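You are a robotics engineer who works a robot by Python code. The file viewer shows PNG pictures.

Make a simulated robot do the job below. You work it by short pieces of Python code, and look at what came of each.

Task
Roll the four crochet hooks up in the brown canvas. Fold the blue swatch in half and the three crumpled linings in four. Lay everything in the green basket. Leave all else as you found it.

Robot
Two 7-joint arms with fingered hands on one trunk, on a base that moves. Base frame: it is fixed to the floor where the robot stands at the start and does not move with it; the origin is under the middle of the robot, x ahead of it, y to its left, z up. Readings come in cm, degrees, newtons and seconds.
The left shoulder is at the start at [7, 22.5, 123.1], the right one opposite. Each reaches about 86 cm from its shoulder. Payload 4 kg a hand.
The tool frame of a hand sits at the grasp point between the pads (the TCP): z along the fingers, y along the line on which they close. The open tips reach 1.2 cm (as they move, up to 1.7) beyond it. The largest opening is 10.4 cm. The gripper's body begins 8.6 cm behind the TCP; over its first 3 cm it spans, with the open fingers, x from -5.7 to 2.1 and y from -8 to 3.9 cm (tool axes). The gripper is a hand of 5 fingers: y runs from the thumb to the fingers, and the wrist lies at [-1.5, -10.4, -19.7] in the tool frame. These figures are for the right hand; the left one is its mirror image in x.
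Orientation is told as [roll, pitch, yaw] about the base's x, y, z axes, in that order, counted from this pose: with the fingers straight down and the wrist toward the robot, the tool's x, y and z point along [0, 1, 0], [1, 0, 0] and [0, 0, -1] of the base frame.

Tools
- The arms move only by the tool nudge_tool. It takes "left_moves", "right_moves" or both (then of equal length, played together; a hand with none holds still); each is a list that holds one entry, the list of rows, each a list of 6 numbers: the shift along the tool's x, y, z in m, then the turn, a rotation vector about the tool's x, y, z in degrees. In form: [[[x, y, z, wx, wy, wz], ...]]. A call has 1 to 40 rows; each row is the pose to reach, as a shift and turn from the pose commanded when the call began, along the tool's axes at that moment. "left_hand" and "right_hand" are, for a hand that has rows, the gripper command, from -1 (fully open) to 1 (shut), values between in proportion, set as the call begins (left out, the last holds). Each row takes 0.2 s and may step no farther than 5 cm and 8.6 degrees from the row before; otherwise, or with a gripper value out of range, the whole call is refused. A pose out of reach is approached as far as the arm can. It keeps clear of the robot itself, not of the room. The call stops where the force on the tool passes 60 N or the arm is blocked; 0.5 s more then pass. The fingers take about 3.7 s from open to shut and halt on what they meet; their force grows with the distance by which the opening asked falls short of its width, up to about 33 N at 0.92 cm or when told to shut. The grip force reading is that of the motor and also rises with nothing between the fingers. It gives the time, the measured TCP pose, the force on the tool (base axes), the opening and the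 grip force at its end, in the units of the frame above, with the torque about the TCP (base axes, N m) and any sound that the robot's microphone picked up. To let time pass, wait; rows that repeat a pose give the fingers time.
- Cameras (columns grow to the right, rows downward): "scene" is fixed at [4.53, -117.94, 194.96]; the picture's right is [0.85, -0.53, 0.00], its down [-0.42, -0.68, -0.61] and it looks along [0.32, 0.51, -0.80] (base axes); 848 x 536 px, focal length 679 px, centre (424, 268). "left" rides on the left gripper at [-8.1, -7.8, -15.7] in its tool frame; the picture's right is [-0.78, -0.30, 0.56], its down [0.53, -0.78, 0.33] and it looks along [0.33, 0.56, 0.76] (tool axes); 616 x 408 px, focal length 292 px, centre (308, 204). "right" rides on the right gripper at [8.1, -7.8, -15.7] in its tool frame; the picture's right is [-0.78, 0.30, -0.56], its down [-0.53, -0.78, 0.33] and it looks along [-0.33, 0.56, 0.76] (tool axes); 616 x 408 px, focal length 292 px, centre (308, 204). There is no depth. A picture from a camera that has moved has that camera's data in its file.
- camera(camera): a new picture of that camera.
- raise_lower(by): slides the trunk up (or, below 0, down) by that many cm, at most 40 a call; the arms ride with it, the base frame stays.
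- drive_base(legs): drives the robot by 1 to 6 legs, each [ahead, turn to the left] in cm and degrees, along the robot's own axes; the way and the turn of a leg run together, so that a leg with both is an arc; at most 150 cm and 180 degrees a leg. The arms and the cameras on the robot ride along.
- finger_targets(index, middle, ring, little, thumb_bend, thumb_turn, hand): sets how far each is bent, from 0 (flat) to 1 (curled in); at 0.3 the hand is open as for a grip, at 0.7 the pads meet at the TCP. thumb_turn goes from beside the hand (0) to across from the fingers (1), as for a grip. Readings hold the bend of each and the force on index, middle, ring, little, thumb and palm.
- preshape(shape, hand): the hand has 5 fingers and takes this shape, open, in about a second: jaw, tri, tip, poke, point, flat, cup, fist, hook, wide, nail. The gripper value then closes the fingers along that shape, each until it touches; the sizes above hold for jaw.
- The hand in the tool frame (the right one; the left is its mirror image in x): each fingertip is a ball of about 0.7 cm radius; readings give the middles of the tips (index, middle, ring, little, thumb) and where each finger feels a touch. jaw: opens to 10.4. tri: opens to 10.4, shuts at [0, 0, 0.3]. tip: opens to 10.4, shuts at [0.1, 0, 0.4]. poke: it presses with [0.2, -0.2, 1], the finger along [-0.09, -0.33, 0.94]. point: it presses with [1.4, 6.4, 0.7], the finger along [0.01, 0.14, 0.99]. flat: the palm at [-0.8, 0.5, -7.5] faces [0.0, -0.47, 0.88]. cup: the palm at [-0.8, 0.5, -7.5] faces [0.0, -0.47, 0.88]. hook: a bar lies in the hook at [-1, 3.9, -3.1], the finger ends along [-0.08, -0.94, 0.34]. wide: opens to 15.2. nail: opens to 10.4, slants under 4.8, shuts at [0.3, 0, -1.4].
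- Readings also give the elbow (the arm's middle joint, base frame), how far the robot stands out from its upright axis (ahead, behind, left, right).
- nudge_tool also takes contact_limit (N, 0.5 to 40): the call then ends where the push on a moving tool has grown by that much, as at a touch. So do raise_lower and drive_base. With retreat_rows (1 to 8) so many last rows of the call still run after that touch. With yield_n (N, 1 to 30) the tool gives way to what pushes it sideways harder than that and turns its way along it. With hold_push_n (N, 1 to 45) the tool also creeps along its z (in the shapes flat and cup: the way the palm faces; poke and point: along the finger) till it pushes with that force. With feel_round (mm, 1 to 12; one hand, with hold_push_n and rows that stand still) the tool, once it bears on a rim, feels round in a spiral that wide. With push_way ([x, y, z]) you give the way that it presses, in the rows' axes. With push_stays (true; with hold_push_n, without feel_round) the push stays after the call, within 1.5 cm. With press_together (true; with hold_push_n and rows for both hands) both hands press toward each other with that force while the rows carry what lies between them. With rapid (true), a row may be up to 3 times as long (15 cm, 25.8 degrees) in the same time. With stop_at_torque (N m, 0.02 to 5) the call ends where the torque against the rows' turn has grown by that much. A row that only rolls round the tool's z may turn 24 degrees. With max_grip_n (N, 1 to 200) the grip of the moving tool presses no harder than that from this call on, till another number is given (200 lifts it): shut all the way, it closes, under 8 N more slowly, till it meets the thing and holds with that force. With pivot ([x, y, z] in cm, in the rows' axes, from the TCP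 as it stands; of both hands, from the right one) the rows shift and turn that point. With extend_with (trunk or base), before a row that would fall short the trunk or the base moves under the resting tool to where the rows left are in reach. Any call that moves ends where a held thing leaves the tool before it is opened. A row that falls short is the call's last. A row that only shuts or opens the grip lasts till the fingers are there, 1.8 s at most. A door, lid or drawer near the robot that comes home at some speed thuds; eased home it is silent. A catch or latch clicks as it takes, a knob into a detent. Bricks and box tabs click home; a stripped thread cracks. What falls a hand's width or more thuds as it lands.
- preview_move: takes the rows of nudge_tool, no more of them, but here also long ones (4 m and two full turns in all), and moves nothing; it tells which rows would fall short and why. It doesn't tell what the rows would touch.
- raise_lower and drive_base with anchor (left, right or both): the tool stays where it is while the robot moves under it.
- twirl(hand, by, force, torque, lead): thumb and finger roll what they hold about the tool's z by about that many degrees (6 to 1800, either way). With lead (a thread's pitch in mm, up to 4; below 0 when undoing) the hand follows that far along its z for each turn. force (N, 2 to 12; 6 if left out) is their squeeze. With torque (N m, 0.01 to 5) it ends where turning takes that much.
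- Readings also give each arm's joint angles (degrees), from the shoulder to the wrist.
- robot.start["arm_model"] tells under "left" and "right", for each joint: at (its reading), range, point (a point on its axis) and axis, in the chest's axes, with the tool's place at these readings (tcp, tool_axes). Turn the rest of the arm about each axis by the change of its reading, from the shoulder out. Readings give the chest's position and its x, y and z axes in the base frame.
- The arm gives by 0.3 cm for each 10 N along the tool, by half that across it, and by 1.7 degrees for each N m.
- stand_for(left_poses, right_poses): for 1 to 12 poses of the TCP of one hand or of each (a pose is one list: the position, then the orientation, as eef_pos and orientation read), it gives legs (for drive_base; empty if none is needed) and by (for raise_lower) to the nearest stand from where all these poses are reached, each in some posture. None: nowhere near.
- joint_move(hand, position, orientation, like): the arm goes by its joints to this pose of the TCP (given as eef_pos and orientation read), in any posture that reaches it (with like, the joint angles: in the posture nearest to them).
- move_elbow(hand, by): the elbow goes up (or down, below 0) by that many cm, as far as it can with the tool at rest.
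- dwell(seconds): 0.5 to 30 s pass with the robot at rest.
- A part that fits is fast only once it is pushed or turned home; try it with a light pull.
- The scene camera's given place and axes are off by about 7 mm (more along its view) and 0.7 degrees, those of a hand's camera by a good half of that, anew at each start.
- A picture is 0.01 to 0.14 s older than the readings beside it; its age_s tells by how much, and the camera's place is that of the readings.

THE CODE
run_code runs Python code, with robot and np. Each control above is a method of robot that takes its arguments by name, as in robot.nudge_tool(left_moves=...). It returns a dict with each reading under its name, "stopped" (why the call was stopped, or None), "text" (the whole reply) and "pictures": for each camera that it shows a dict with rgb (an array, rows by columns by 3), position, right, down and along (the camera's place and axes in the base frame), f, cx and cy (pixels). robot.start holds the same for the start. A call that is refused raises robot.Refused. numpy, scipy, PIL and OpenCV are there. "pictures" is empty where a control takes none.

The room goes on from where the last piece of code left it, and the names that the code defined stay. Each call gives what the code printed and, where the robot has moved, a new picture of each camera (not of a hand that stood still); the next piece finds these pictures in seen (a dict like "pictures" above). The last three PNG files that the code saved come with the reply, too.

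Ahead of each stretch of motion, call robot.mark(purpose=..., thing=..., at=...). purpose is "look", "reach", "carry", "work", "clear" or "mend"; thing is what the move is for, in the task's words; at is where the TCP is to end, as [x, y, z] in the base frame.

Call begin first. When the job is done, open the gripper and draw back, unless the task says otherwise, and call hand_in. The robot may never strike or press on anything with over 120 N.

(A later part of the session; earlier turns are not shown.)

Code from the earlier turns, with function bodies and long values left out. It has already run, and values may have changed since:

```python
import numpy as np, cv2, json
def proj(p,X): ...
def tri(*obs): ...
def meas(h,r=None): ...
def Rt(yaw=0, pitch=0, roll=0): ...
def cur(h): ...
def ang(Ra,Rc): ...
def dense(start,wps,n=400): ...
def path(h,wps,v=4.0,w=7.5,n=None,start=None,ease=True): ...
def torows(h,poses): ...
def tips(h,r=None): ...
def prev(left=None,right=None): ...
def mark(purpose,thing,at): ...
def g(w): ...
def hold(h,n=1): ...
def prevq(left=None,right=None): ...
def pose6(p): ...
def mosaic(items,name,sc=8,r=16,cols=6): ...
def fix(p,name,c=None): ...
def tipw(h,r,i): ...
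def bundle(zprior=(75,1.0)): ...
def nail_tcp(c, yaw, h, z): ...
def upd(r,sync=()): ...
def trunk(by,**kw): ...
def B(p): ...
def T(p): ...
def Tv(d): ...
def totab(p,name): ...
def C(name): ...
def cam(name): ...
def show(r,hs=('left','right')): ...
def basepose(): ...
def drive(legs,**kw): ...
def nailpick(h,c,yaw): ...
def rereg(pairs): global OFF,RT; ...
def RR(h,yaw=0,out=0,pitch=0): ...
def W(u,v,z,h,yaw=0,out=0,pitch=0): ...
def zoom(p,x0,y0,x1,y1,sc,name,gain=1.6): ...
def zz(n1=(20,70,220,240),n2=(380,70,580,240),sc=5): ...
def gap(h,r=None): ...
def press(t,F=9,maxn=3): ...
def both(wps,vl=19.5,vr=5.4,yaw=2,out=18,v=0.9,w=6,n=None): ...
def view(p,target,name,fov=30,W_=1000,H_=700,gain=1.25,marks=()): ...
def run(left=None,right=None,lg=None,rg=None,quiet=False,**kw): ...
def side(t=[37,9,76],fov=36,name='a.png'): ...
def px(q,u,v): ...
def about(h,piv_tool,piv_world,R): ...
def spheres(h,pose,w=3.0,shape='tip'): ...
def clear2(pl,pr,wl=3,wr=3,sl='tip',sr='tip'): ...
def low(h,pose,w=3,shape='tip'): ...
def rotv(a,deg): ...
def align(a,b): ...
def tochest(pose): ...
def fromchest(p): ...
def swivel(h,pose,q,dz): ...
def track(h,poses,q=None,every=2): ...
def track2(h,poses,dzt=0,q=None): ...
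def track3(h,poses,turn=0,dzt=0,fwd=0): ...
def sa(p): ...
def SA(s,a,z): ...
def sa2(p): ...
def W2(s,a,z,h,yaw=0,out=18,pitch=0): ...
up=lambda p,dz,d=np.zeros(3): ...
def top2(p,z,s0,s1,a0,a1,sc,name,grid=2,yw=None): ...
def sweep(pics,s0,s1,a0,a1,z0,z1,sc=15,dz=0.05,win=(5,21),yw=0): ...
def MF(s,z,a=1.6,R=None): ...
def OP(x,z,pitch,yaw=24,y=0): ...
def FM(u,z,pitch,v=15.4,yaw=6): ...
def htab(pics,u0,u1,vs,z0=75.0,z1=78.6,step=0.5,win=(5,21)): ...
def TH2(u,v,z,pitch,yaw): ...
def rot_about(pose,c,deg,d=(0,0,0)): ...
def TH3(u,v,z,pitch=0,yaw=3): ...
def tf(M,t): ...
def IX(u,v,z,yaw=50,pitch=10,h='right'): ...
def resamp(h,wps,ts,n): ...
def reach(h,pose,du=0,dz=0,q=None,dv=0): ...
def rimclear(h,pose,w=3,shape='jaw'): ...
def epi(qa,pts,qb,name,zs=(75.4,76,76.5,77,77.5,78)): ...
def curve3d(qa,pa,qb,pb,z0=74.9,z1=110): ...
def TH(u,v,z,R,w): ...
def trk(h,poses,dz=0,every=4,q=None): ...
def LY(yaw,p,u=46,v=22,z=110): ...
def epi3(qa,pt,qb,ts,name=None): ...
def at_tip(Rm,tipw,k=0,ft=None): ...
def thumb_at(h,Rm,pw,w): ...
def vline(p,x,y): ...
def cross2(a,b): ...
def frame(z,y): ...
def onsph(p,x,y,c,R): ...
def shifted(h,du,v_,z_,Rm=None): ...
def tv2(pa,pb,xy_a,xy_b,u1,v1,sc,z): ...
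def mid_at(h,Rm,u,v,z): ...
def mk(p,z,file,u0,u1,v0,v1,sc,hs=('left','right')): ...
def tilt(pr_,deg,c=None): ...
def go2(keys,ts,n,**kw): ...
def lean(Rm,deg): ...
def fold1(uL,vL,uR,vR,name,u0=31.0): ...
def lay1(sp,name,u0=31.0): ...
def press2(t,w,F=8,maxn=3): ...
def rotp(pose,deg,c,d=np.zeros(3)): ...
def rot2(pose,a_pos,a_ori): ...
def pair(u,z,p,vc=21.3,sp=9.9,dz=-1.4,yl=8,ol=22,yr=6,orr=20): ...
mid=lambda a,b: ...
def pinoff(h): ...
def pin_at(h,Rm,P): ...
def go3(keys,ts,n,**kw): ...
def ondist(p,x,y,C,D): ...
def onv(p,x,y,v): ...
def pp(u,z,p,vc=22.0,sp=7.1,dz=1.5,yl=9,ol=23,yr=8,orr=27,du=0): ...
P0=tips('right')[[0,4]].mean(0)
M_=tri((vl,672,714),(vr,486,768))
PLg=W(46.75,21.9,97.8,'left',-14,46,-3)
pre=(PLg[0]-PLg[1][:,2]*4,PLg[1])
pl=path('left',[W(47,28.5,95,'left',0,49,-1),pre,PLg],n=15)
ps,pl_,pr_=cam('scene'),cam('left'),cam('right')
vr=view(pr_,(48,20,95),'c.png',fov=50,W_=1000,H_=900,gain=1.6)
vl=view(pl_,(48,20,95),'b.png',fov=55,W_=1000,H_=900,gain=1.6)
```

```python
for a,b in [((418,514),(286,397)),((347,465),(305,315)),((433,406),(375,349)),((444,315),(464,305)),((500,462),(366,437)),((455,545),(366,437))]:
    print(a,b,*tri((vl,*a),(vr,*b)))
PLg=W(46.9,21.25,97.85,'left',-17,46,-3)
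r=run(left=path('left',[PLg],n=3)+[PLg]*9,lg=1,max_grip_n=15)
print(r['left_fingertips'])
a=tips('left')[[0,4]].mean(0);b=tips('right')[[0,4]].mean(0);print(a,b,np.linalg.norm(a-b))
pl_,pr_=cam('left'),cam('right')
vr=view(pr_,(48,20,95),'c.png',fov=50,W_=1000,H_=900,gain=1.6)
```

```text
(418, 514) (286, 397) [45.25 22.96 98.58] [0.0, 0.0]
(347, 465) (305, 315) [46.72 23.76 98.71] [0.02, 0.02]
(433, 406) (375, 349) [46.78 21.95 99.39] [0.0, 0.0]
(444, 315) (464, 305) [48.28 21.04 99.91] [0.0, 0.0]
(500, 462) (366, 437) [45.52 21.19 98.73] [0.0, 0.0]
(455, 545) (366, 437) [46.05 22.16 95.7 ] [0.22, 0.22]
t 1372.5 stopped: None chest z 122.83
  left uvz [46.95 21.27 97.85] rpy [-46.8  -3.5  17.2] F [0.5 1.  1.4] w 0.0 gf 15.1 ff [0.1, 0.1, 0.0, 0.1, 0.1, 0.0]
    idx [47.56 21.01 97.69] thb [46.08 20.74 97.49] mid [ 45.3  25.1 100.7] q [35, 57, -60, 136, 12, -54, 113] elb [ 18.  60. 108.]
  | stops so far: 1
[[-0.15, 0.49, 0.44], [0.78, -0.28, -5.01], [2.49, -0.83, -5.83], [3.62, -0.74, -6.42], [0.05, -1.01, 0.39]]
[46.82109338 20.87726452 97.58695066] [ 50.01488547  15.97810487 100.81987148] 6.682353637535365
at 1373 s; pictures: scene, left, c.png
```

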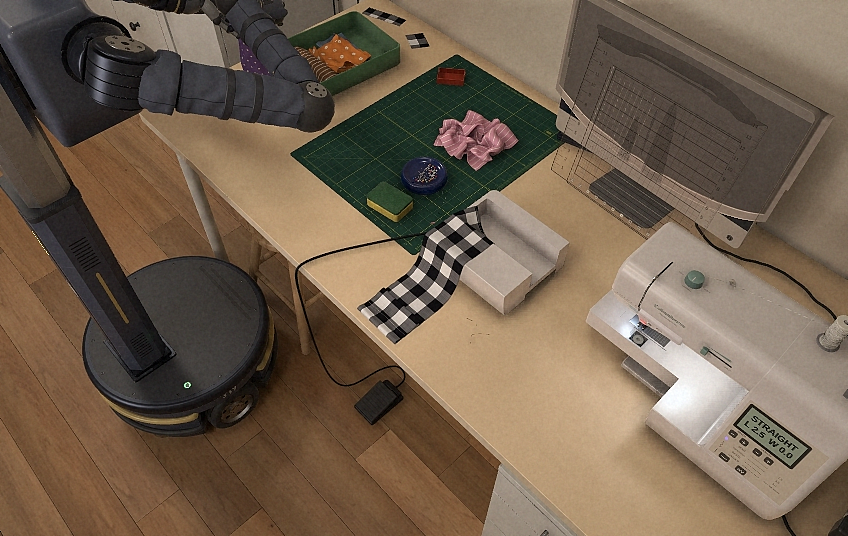

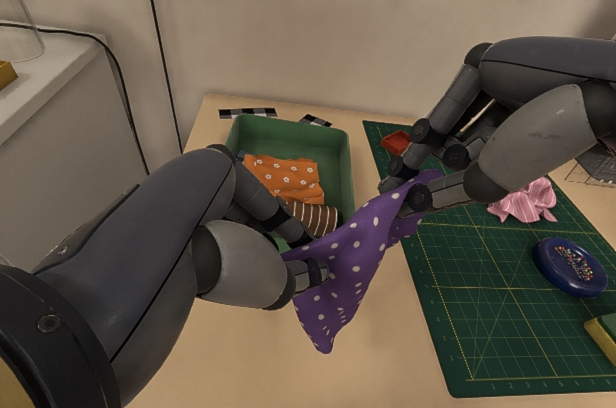

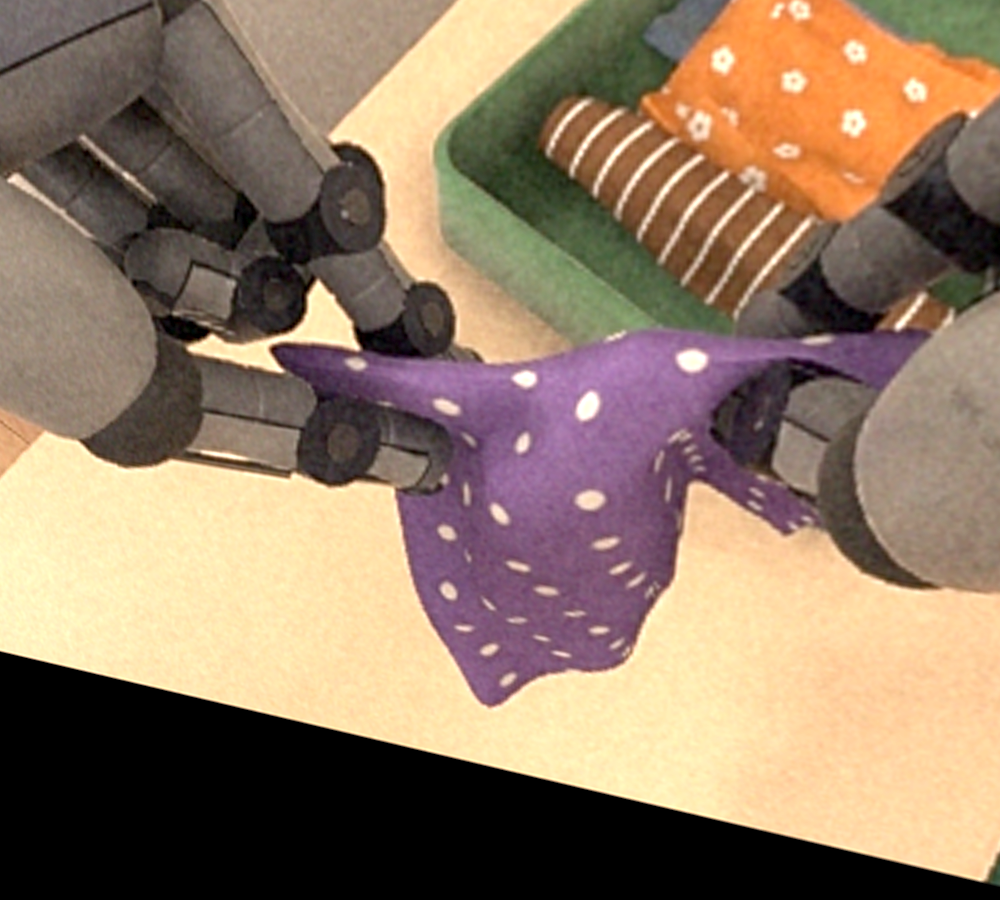

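```python
def pp(u,z,p,vc=22.0,sp=6.7,dz=-0.2,yl=9,ol=24,yr=8,orr=27,du=0):
    return pin_at('left',RR('left',yl,ol,p),(u+du,vc+sp/2,z+dz)),pin_at('right',RR('right',yr,orr,p),(u,vc-sp/2,z))
mark('carry','purple lining into the basket',(82,18.5,91))
r=go3([dict(u=54,z=101,p=-12,vc=20,du=-1.2,dz=-1.4,yl=-2,ol=34,sp=6.4),dict(u=63,z=101,p=-21,vc=21.5),dict(u=73,z=101,p=-31),dict(u=82,z=101,p=-38)],[0,0.25,0.5,0.75,1],23,quiet=True)
r=trunk(-10);show(r,('left','right'))
ps,pl_,pr_=cam('scene'),cam('left'),cam('right')
vs=view(ps,(79,21,83),'a.png',fov=11,W_=1000,H_=800,gain=1.5)
vr=view(pr_,(81,22,85),'c.png',fov=62,W_=1000,H_=800,gain=1.5)
vl=view(pl_,(81,22,85),'b.png',fov=62,W_=1000,H_=800,gain=1.5)
```

```text
clear 2.5 span 6.61 6.73
t 1380.1 stopped: None chest z 112.91
  left uvz [82.   25.63 91.73] rpy [-16.7 -37.9 -11.4] F [1.3 0.4 1.9] w 0.0 gf 14.9 ff [0.0, 0.1, 0.0, 0.0, 0.0, 0.0]
    idx [82.5  25.19 91.83] thb [81.47 25.59 90.83] mid [79.1 28.7 95.8] q [78, 28, -92, 55, 60, -2, 39] elb [ 36.  48. 107.]
  right uvz [82.07 18.58 91.52] rpy [ 20.6 -37.4  10.4] F [ 1.   1.7 -2.7] w 0.0 gf 14.8 ff [0.1, 0.1, 0.0, 0.1, 0.0, 0.0]
    idx [82.23 18.87 91.42] thb [81.32 18.42 90.46] mid [79.5 15.2 95.4] q [70, 5, -73, 44, 13, -15, 71] elb [ 40. -11. 102.]
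  | stops so far: 1
at 1381 s; pictures: scene, right, left, a.png, c.png, b.png
```

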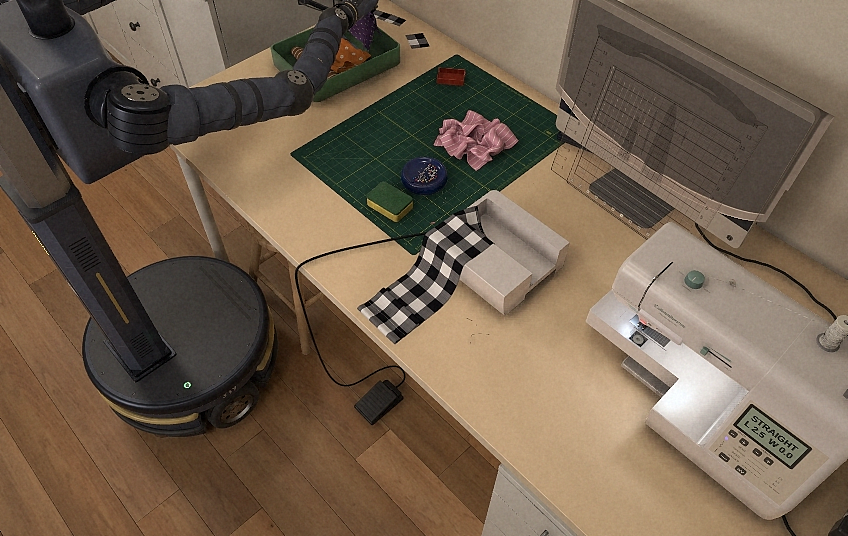

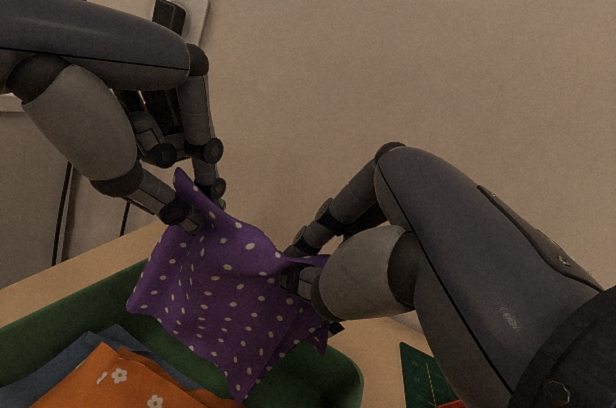

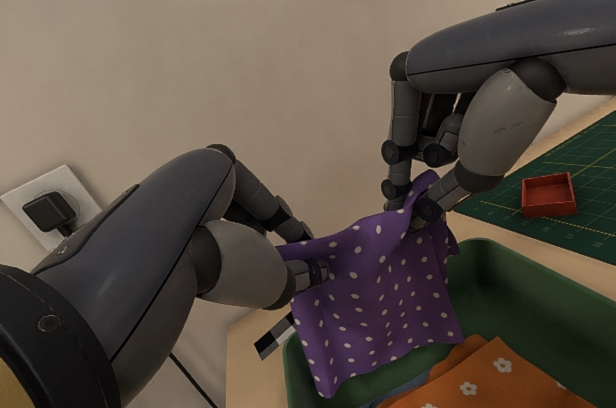

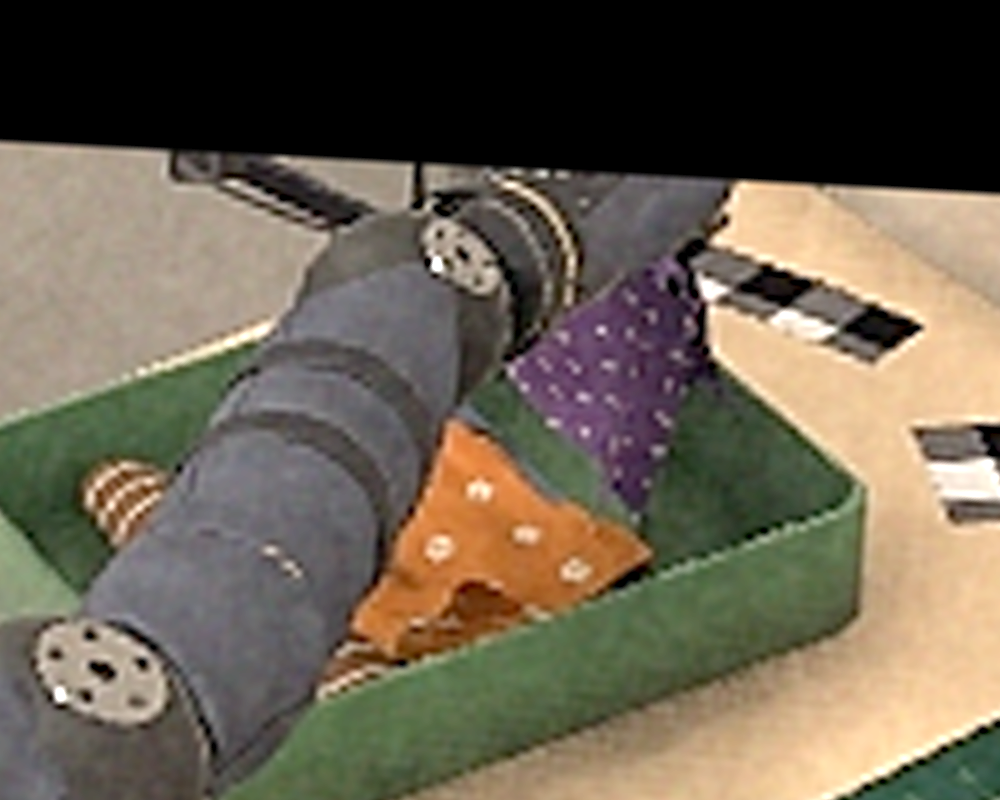

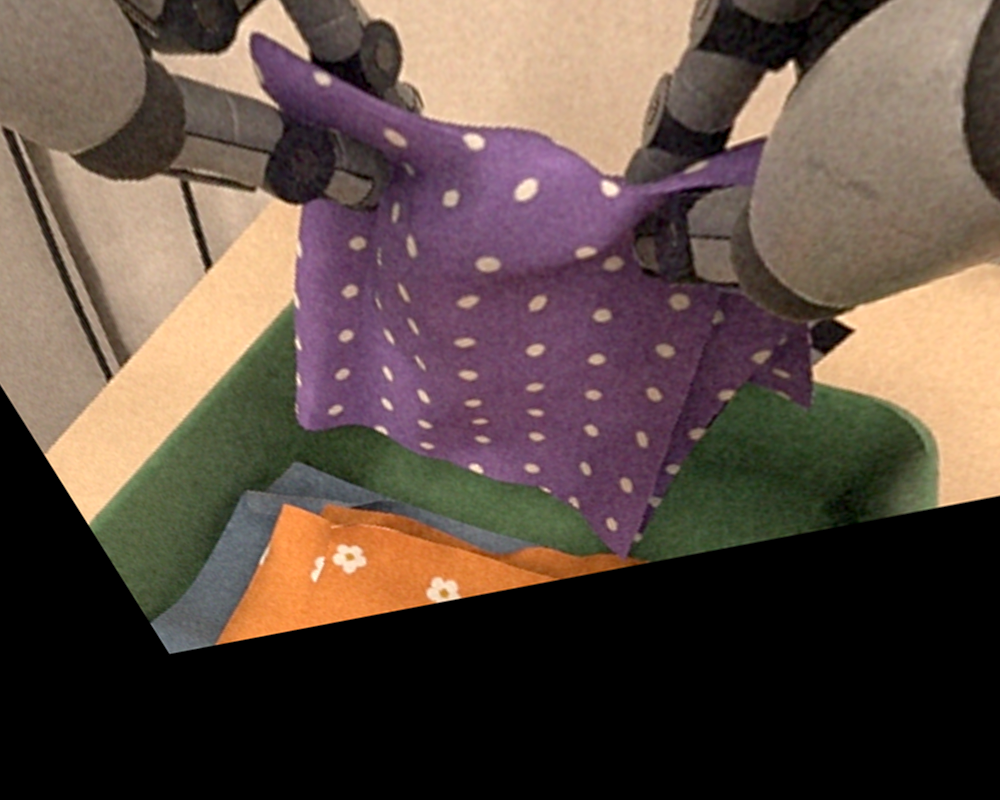

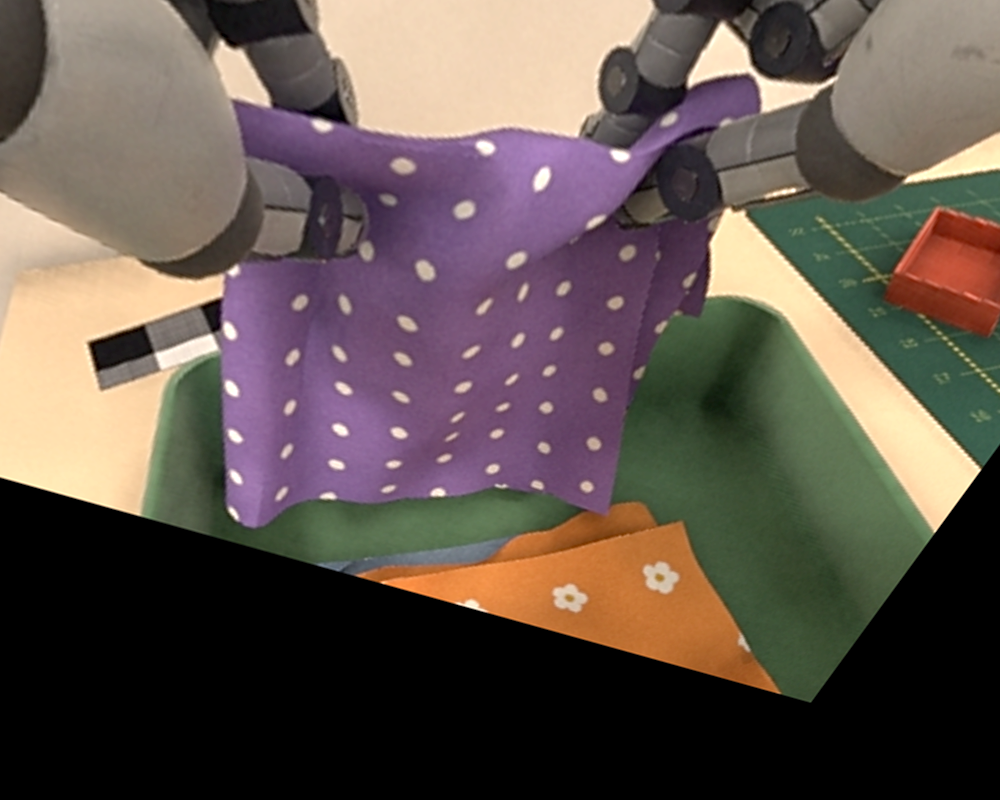

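```python
PLp=tips('left')[[0,4]].mean(0);PRp=tips('right')[[0,4]].mean(0);print(PLp,PRp)
for nm,a,b in [('A',(608,513),(625,557)),('M',(250,526),(303,429)),('mid',(438,493),(476,468)),('far corner',(700,317),(810,408))]:
    X=tri((vl,*a),(vr,*b));print(nm,*X,proj(vs,X[0]).round(0),np.linalg.norm(X[0]-PLp).round(1),np.linalg.norm(X[0]-PRp).round(1))
print(tri((vs,712,390),(vr,810,408)),tri((vs,728,380),(vr,810,408)))
view(ps,(84,19,84),'a.png',fov=5.5,W_=1000,H_=900,gain=2.0);
```

```text
[81.9864818  25.39210176 91.33150966] [81.77900059 18.64594545 90.93583757]
A [81.73 18.13 78.42] [0.1, 0.1] [599. 508.] 14.8 12.5
M [82.64 29.56 79.78] [0.01, 0.01] [452. 342.] 12.3 15.6
mid [83.29 23.59 79.08] [0.05, 0.05] [550. 418.] 12.5 12.9
far corner [85.76 13.8  82.73] [0.04, 0.04] [750. 434.] 14.9 10.3
(array([83.89, 14.2 , 84.89]), [0.39, 0.39]) (array([84.43, 14.16, 84.83]), [0.71, 0.71])
at 1381 s; pictures: a.png
```

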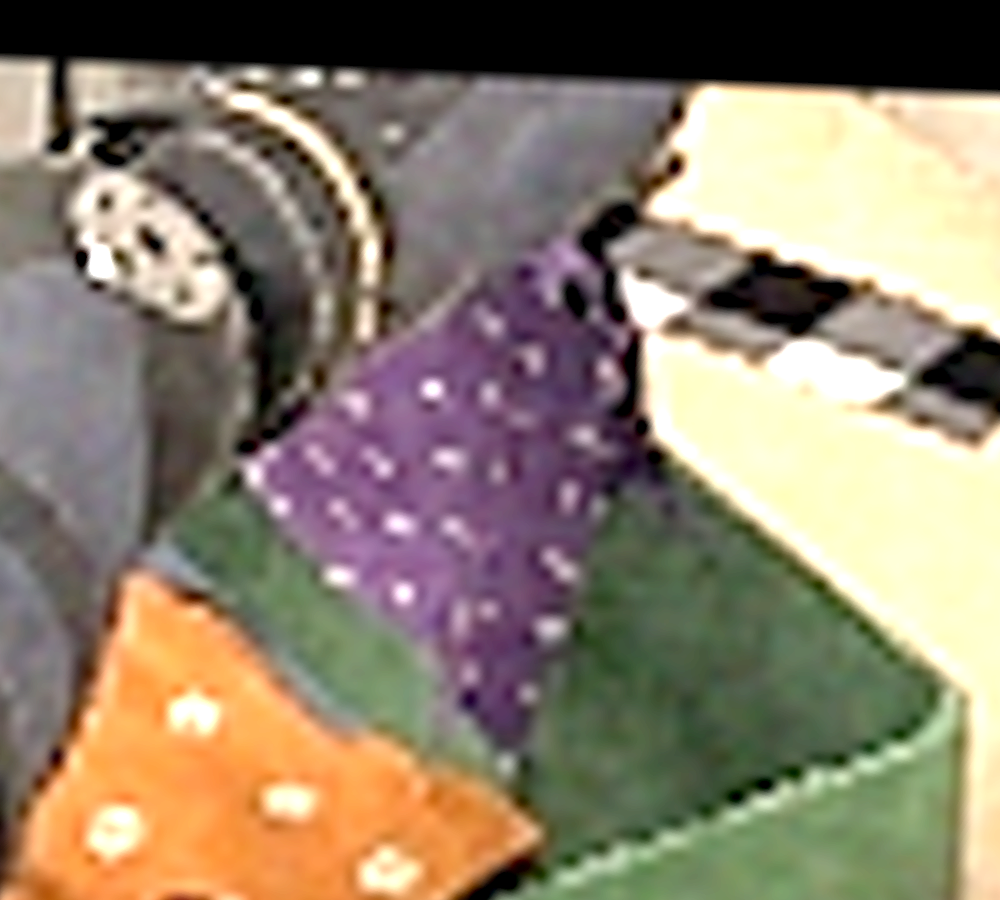

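```python
keys=[dict(u=83.8,z=89.7,p=-41,vc=22.3),dict(u=83.8,z=88.0,p=-42,vc=22.4,dz=-0.5),dict(u=81,z=87.2,p=-39,vc=22.4,dz=-0.5),dict(u=77.8,z=85.3,p=-33,vc=22.4,dz=-0.3),dict(u=75,z=82.8,p=-26,vc=22.4),dict(u=73.2,z=81.0,p=-21,vc=22.4,dz=0),dict(u=72.7,z=80.5,p=-22,vc=22.4,dz=0)]
for k in keys[1:2]+keys[-1:]:
    a,b=pp(**k);print(reach('left',a)[:2],reach('right',b)[:2],rimclear('left',a,3,'tip'),rimclear('right',b,3,'tip'),low('left',a,3),low('right',b,3))
mark('carry','purple lining into the basket',(72.7,19,80.5))
r=go3(keys,[0,0.12,0.23,0.39,0.58,0.78,0.92,1],26)
ps,pl_,pr_=cam('scene'),cam('left'),cam('right')
vs=view(ps,(77,21,79),'a.png',fov=10,W_=1000,H_=800,gain=1.5)
vr=view(pr_,(78,22,79),'c.png',fov=55,W_=1000,H_=800,gain=1.6)
vl=view(pl_,(78,22,79),'b.png',fov=55,W_=1000,H_=800,gain=1.6)
```

```text
([77, 21, -101, 41, 60, 11, 43], 0.0) ([66, -5, -59, 26, -5, -3, 71], 0.0) 6.6 7.7 85.29 86.0
([65, 36, -82, 70, 56, -16, 41], 0.0) ([62, 11, -77, 62, 21, -28, 73], 0.0) 1.0 1.8 78.86 78.97
clear 2.4 span 6.64 6.72
t 1386.6 stopped: None chest z 112.87
  left uvz [72.92 26.06 80.72] rpy [-20.1 -22.1  -9.7] F [ 1.3 -0.7  2. ] w 0.0 gf 14.8 ff [0.0, 0.1, 0.0, 0.1, 0.0, 0.0]
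    idx [73.44 25.62 80.68] thb [72.02 26.24 79.92] mid [71.2 29.1 85.5] q [62, 35, -77, 70, 56, -18, 37] elb [ 32.  52. 100.]
  right uvz [73.07 18.87 80.97] rpy [ 23.7 -21.5   8.7] F [-0.3  0.3 -1.7] w 0.0 gf 15.0 ff [0.0, 0.0, 0.0, 0.1, 0.1, 0.1]
    idx [73.21 19.15 80.82] thb [72.22 18.67 80.15] mid [71.7 15.5 85.4] q [60, 11, -73, 62, 21, -29, 69] elb [ 37. -15.  97.]
  | stops so far: 1
at 1387 s; pictures: scene, right, left, a.png, c.png, b.png
```

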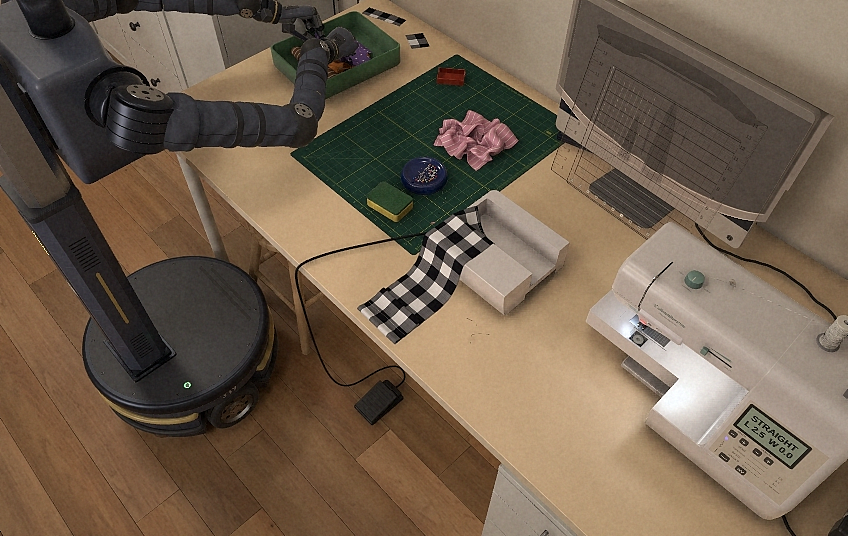

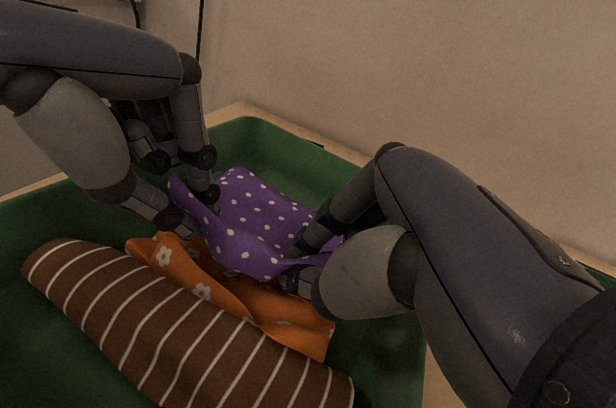

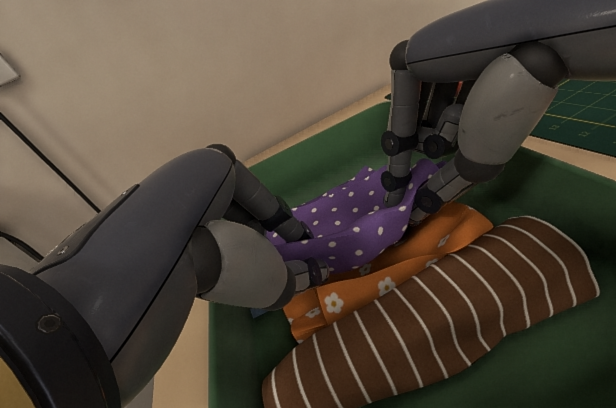

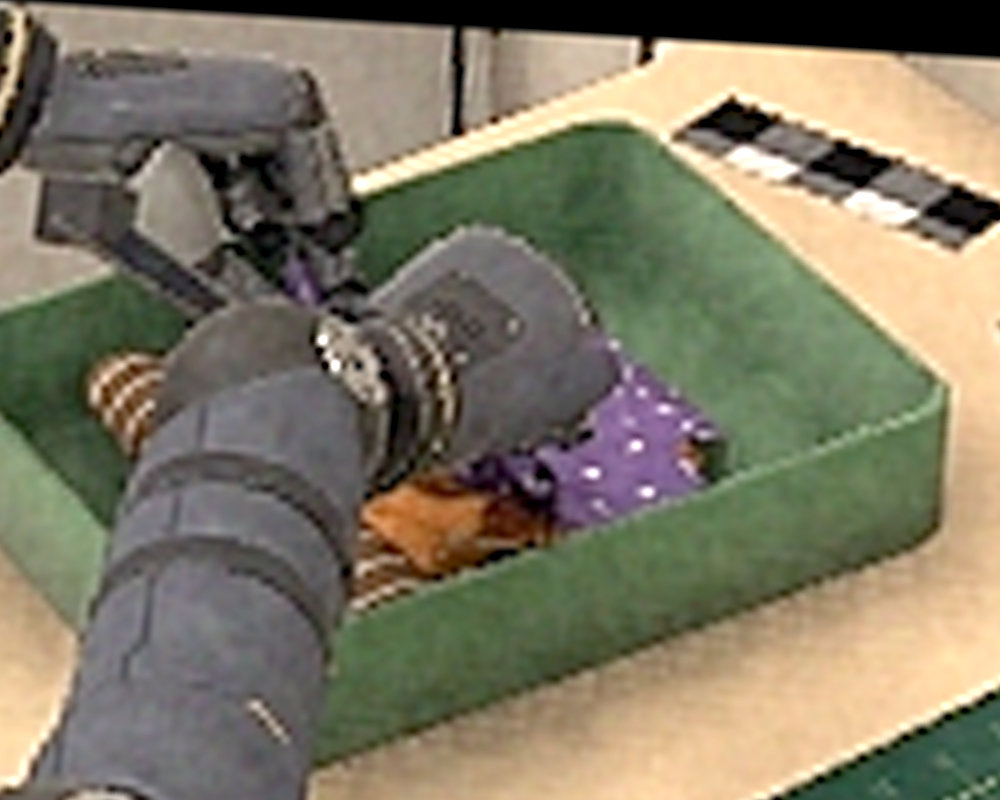

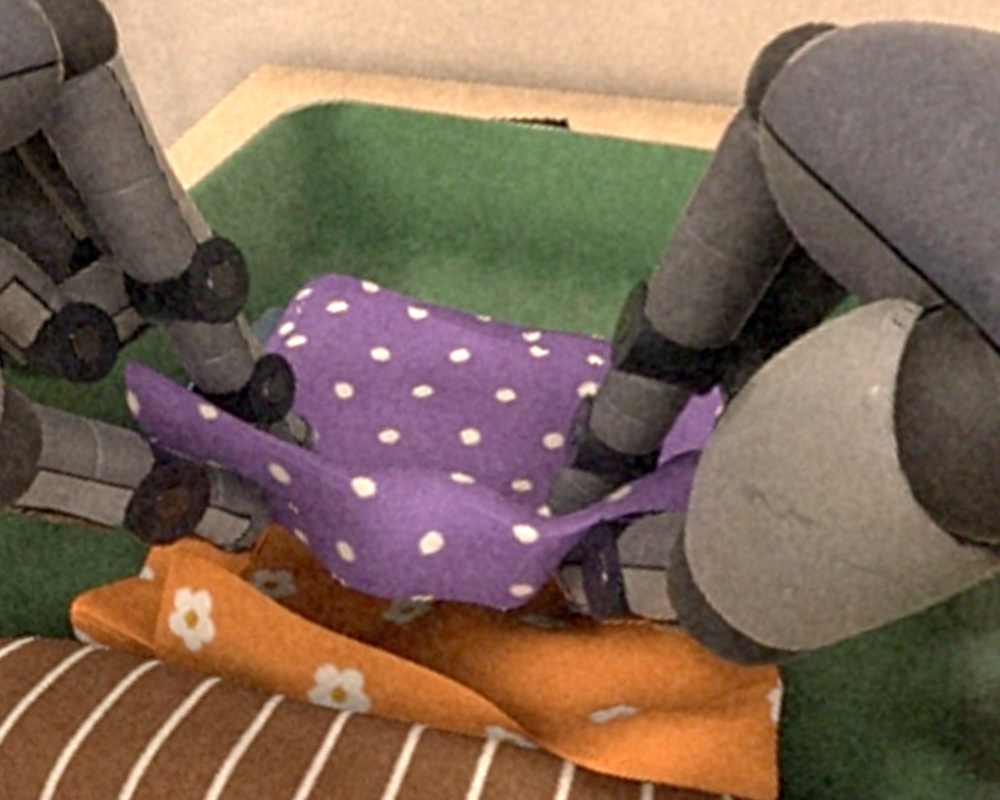

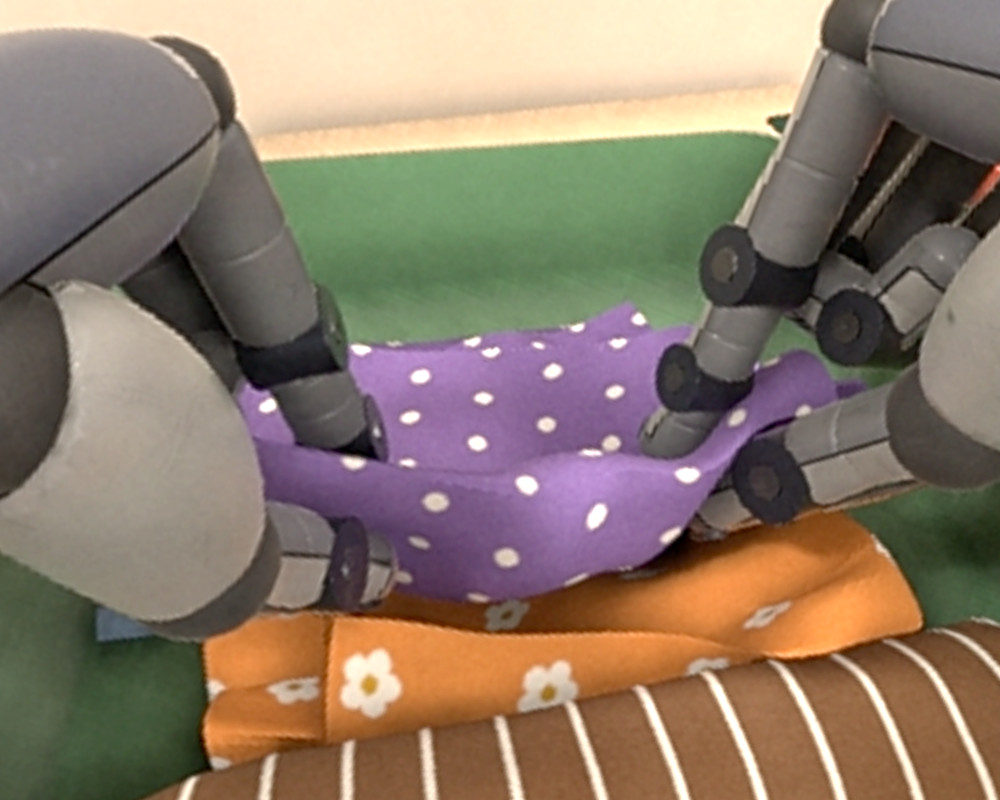

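```python
L=cur('left');Rr=cur('right')
HL=W(69,29.5,90,'left',12,20,-20);HR=W(69,14.5,90,'right',12,22,-20)
mark('clear','purple lining in the basket',HR[0])
pl=hold('left',5)+path('left',[up(L,2.6,np.array([-1.3,1.2,0])),HL],n=10);pr=hold('right',5)+path('right',[up(Rr,2.6,np.array([-1.3,-1.4,0])),HR],n=10)
print(min(rimclear('left',p,3.6,'tip') for p in pl),min(rimclear('right',p,3.6,'tip') for p in pr))
r=run(left=pl,right=pr,lg=g(3.6),rg=g(3.6))
ps,pl_,pr_=cam('scene'),cam('left'),cam('right')
vs=view(ps,(77,21,79),'a.png',fov=10,W_=1000,H_=800,gain=1.5)
vr=view(pr_,(77,21,78),'c.png',fov=50,W_=1000,H_=800,gain=1.6)
vl=view(pl_,(77,21,78),'b.png',fov=50,W_=1000,H_=800,gain=1.6)
```

```text
0.8 1.8
t 1391.5 stopped: None chest z 112.87
  left uvz [68.88 29.4  89.95] rpy [-15.3 -20.2 -12.7] F [1.1 1.2 0.6] w 3.65 gf 0.0 ff [0.0, 0.0, 0.0, 0.0, 0.1, 0.1]
    idx [71.31 28.76 90.51] thb [66.56 29.85 88.78] mid [67.5 31.8 93.9] q [69, 47, -74, 89, 58, -32, 38] elb [ 29.  57. 105.]
  right uvz [68.97 14.36 90.02] rpy [ 17.6 -19.5  12.5] F [-0.9  0.2 -2.4] w 3.7 gf 0.1 ff [0.0, 0.0, 0.0, 0.1, 0.1, 0.0]
    idx [71.31 15.01 90.5 ] thb [66.62 13.9  88.89] mid [67.7 11.7 94. ] q [70, 24, -76, 85, 32, -46, 66] elb [ 38. -22. 103.]
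  | stops so far: 1
at 1392 s; pictures: scene, right, left, a.png, c.png, b.png
```

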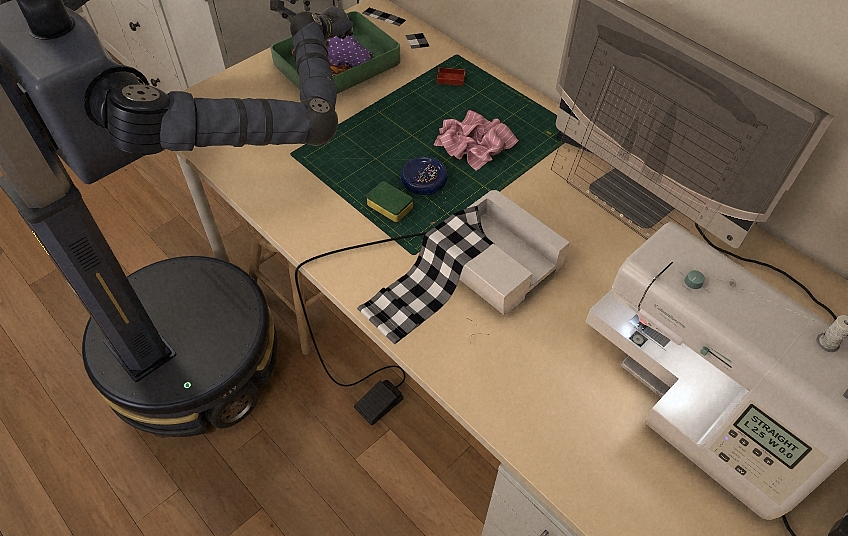

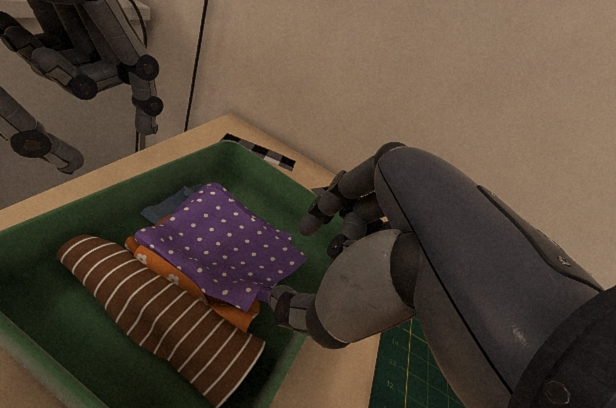

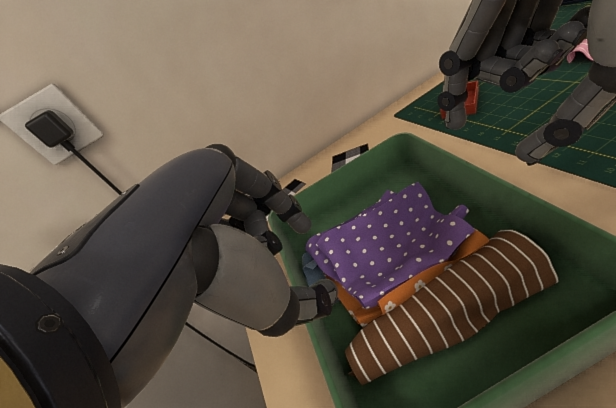

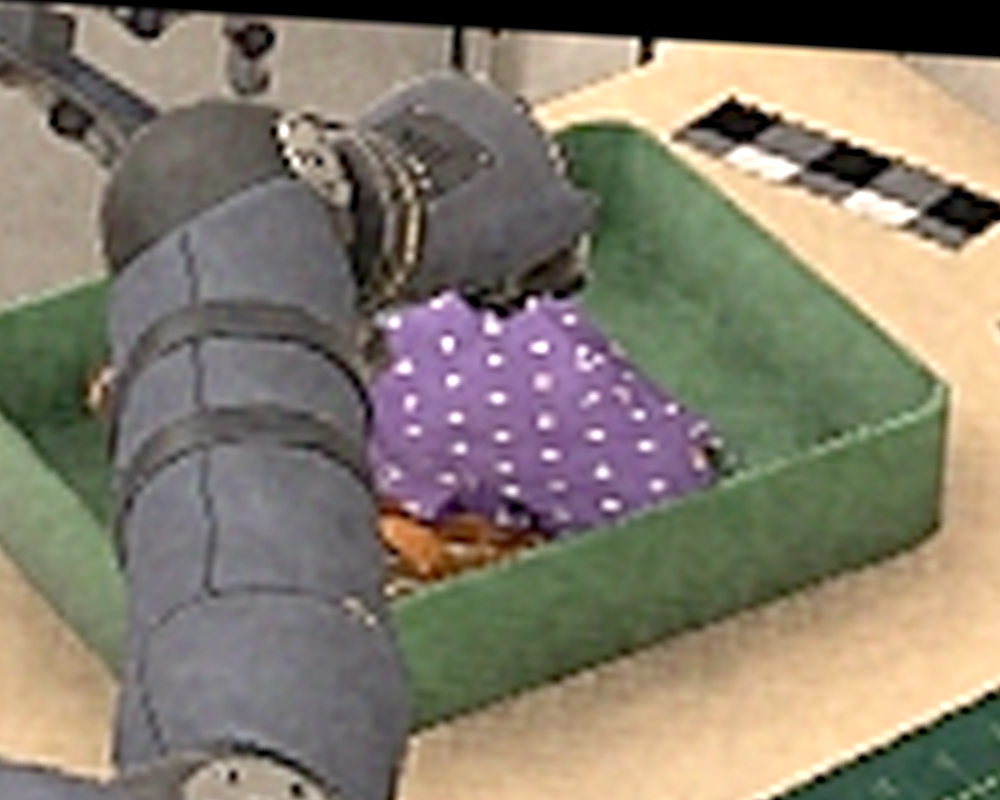

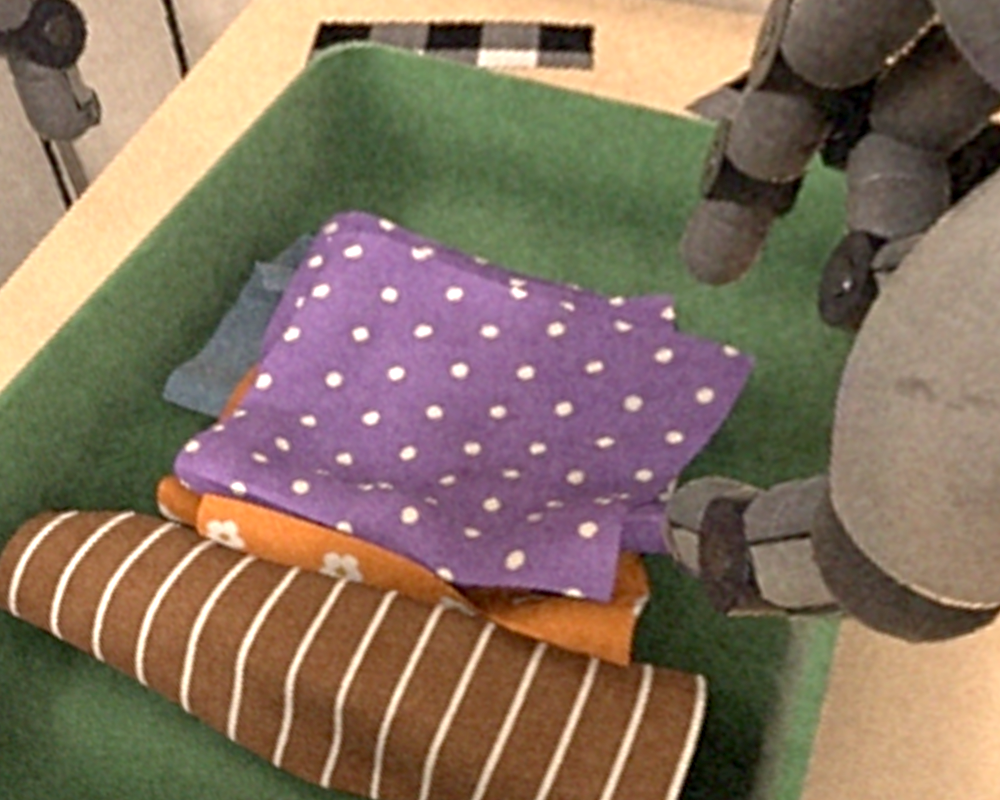

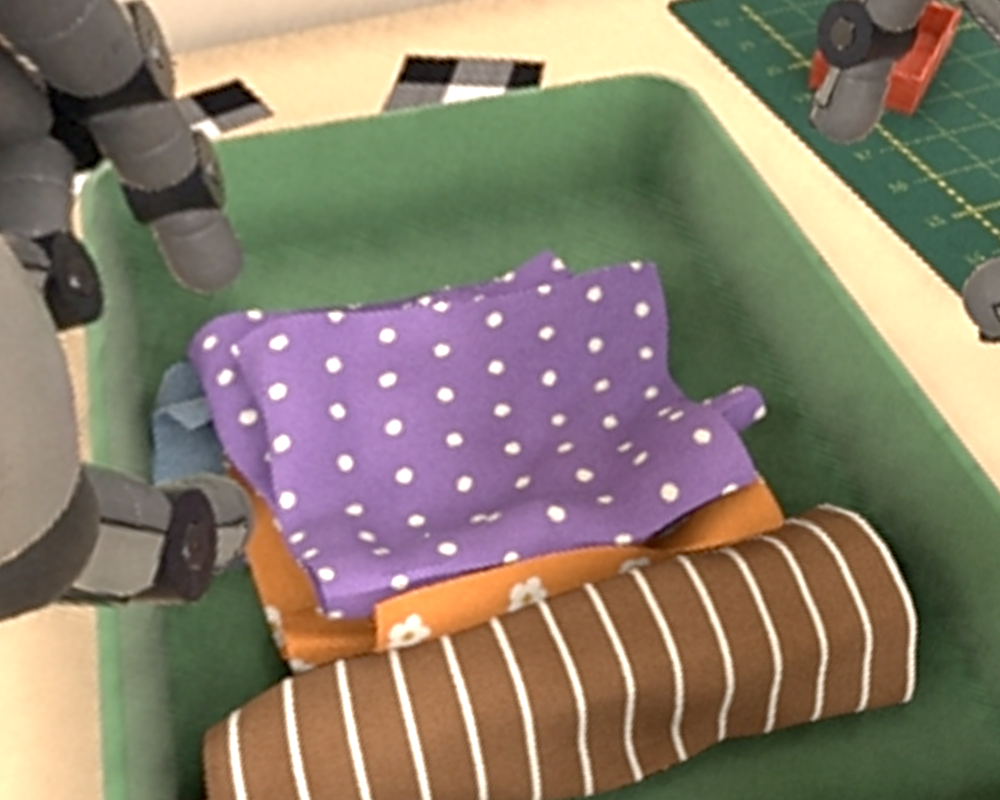

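```python
from PIL import Image
ps=cam('scene'); pl=cam('left'); pr=cam('right')
Image.fromarray(ps['rgb']).resize((1696,1072)).save('s.png')
Image.fromarray(np.hstack([pl['rgb'],pr['rgb']])).resize((1848,612)).save('h.png')
```

```text
at 1392 s; pictures: s.png, h.png
```

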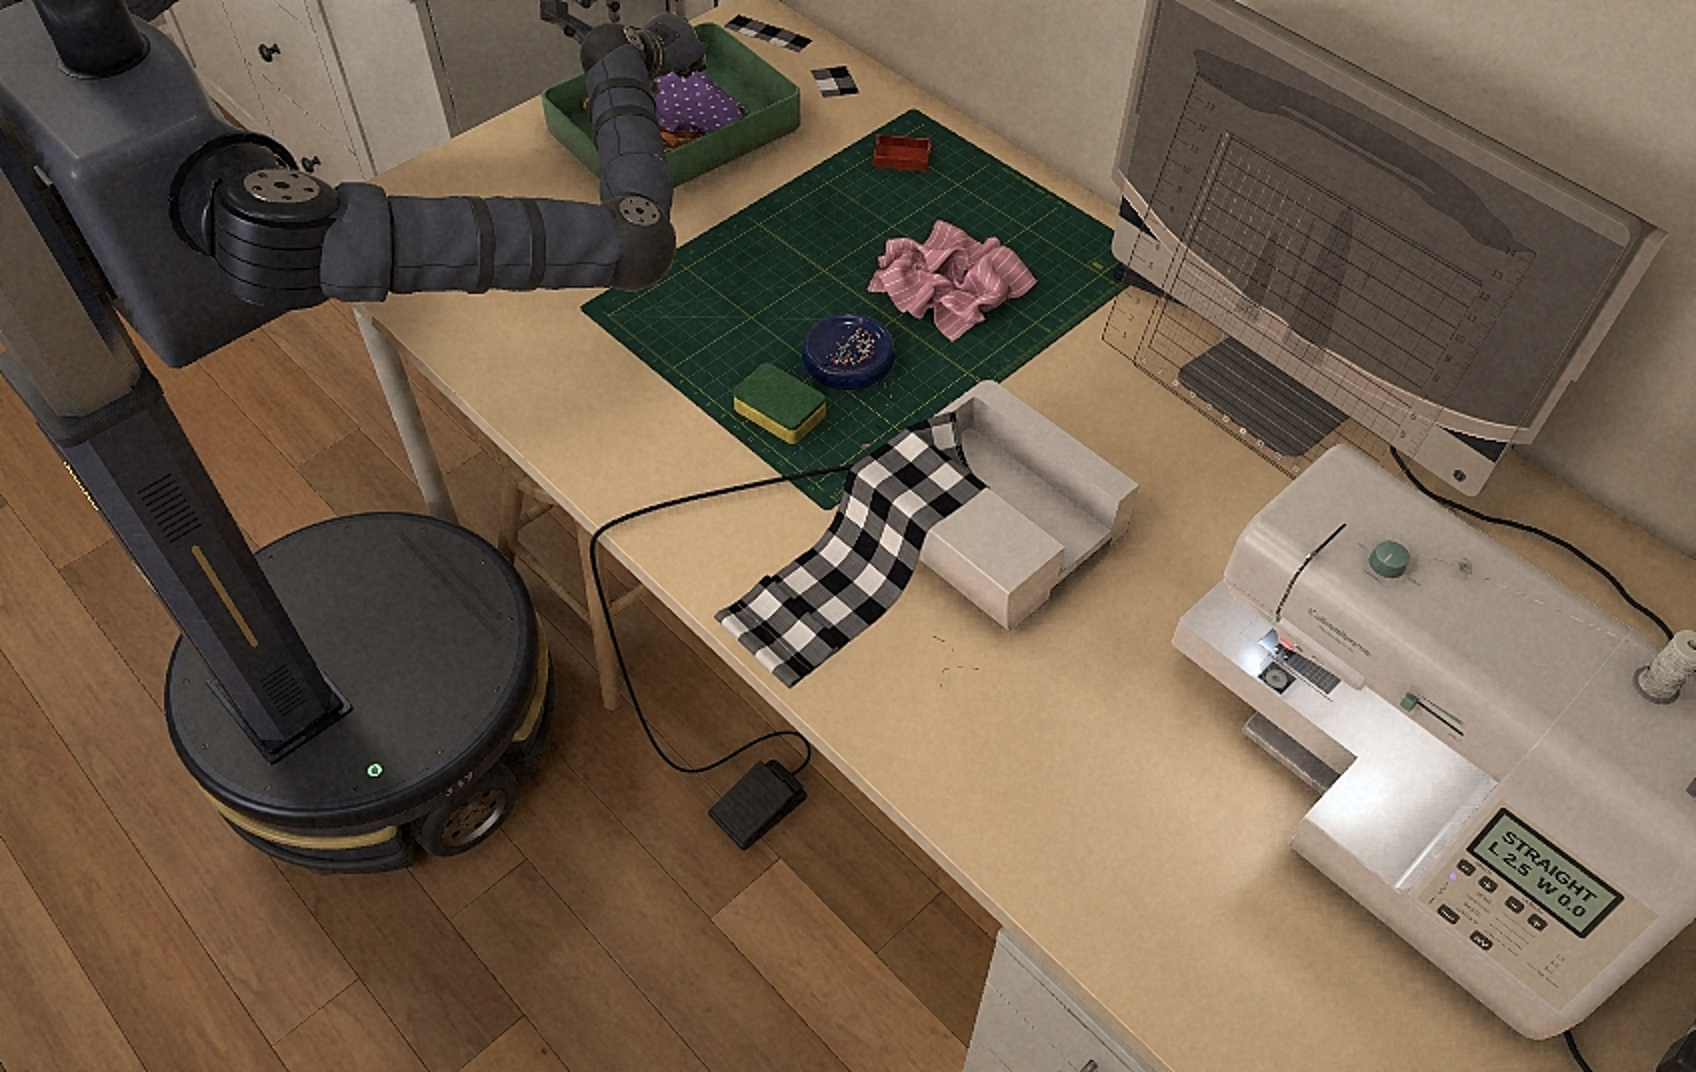

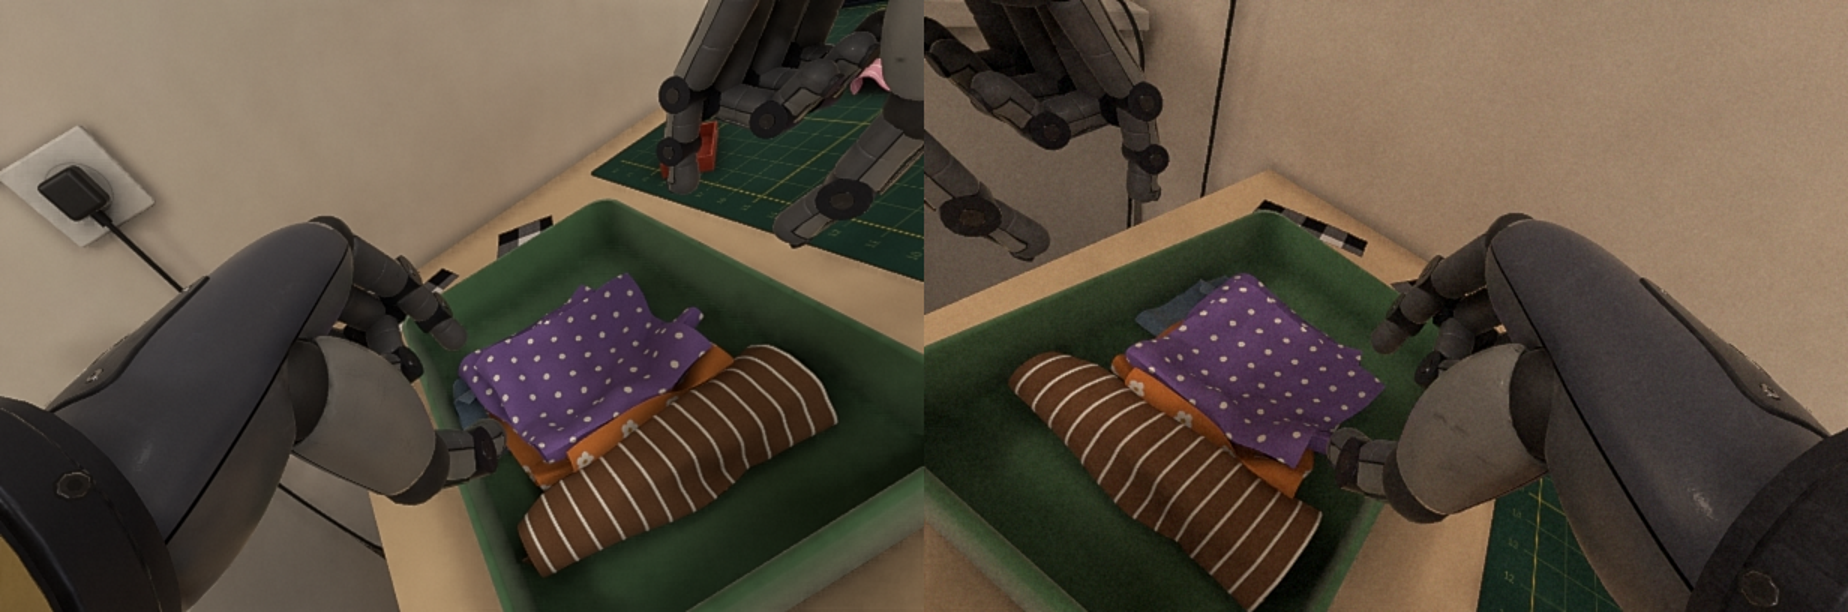

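```python
vl=view(pl,np.array([77,21,79]),'vl.png',fov=50,W_=1200,H_=900)
vr=view(pr,np.array([77,21,79]),'vr.png',fov=50,W_=1200,H_=900)
```

```text
at 1392 s; pictures: vl.png, vr.png
```

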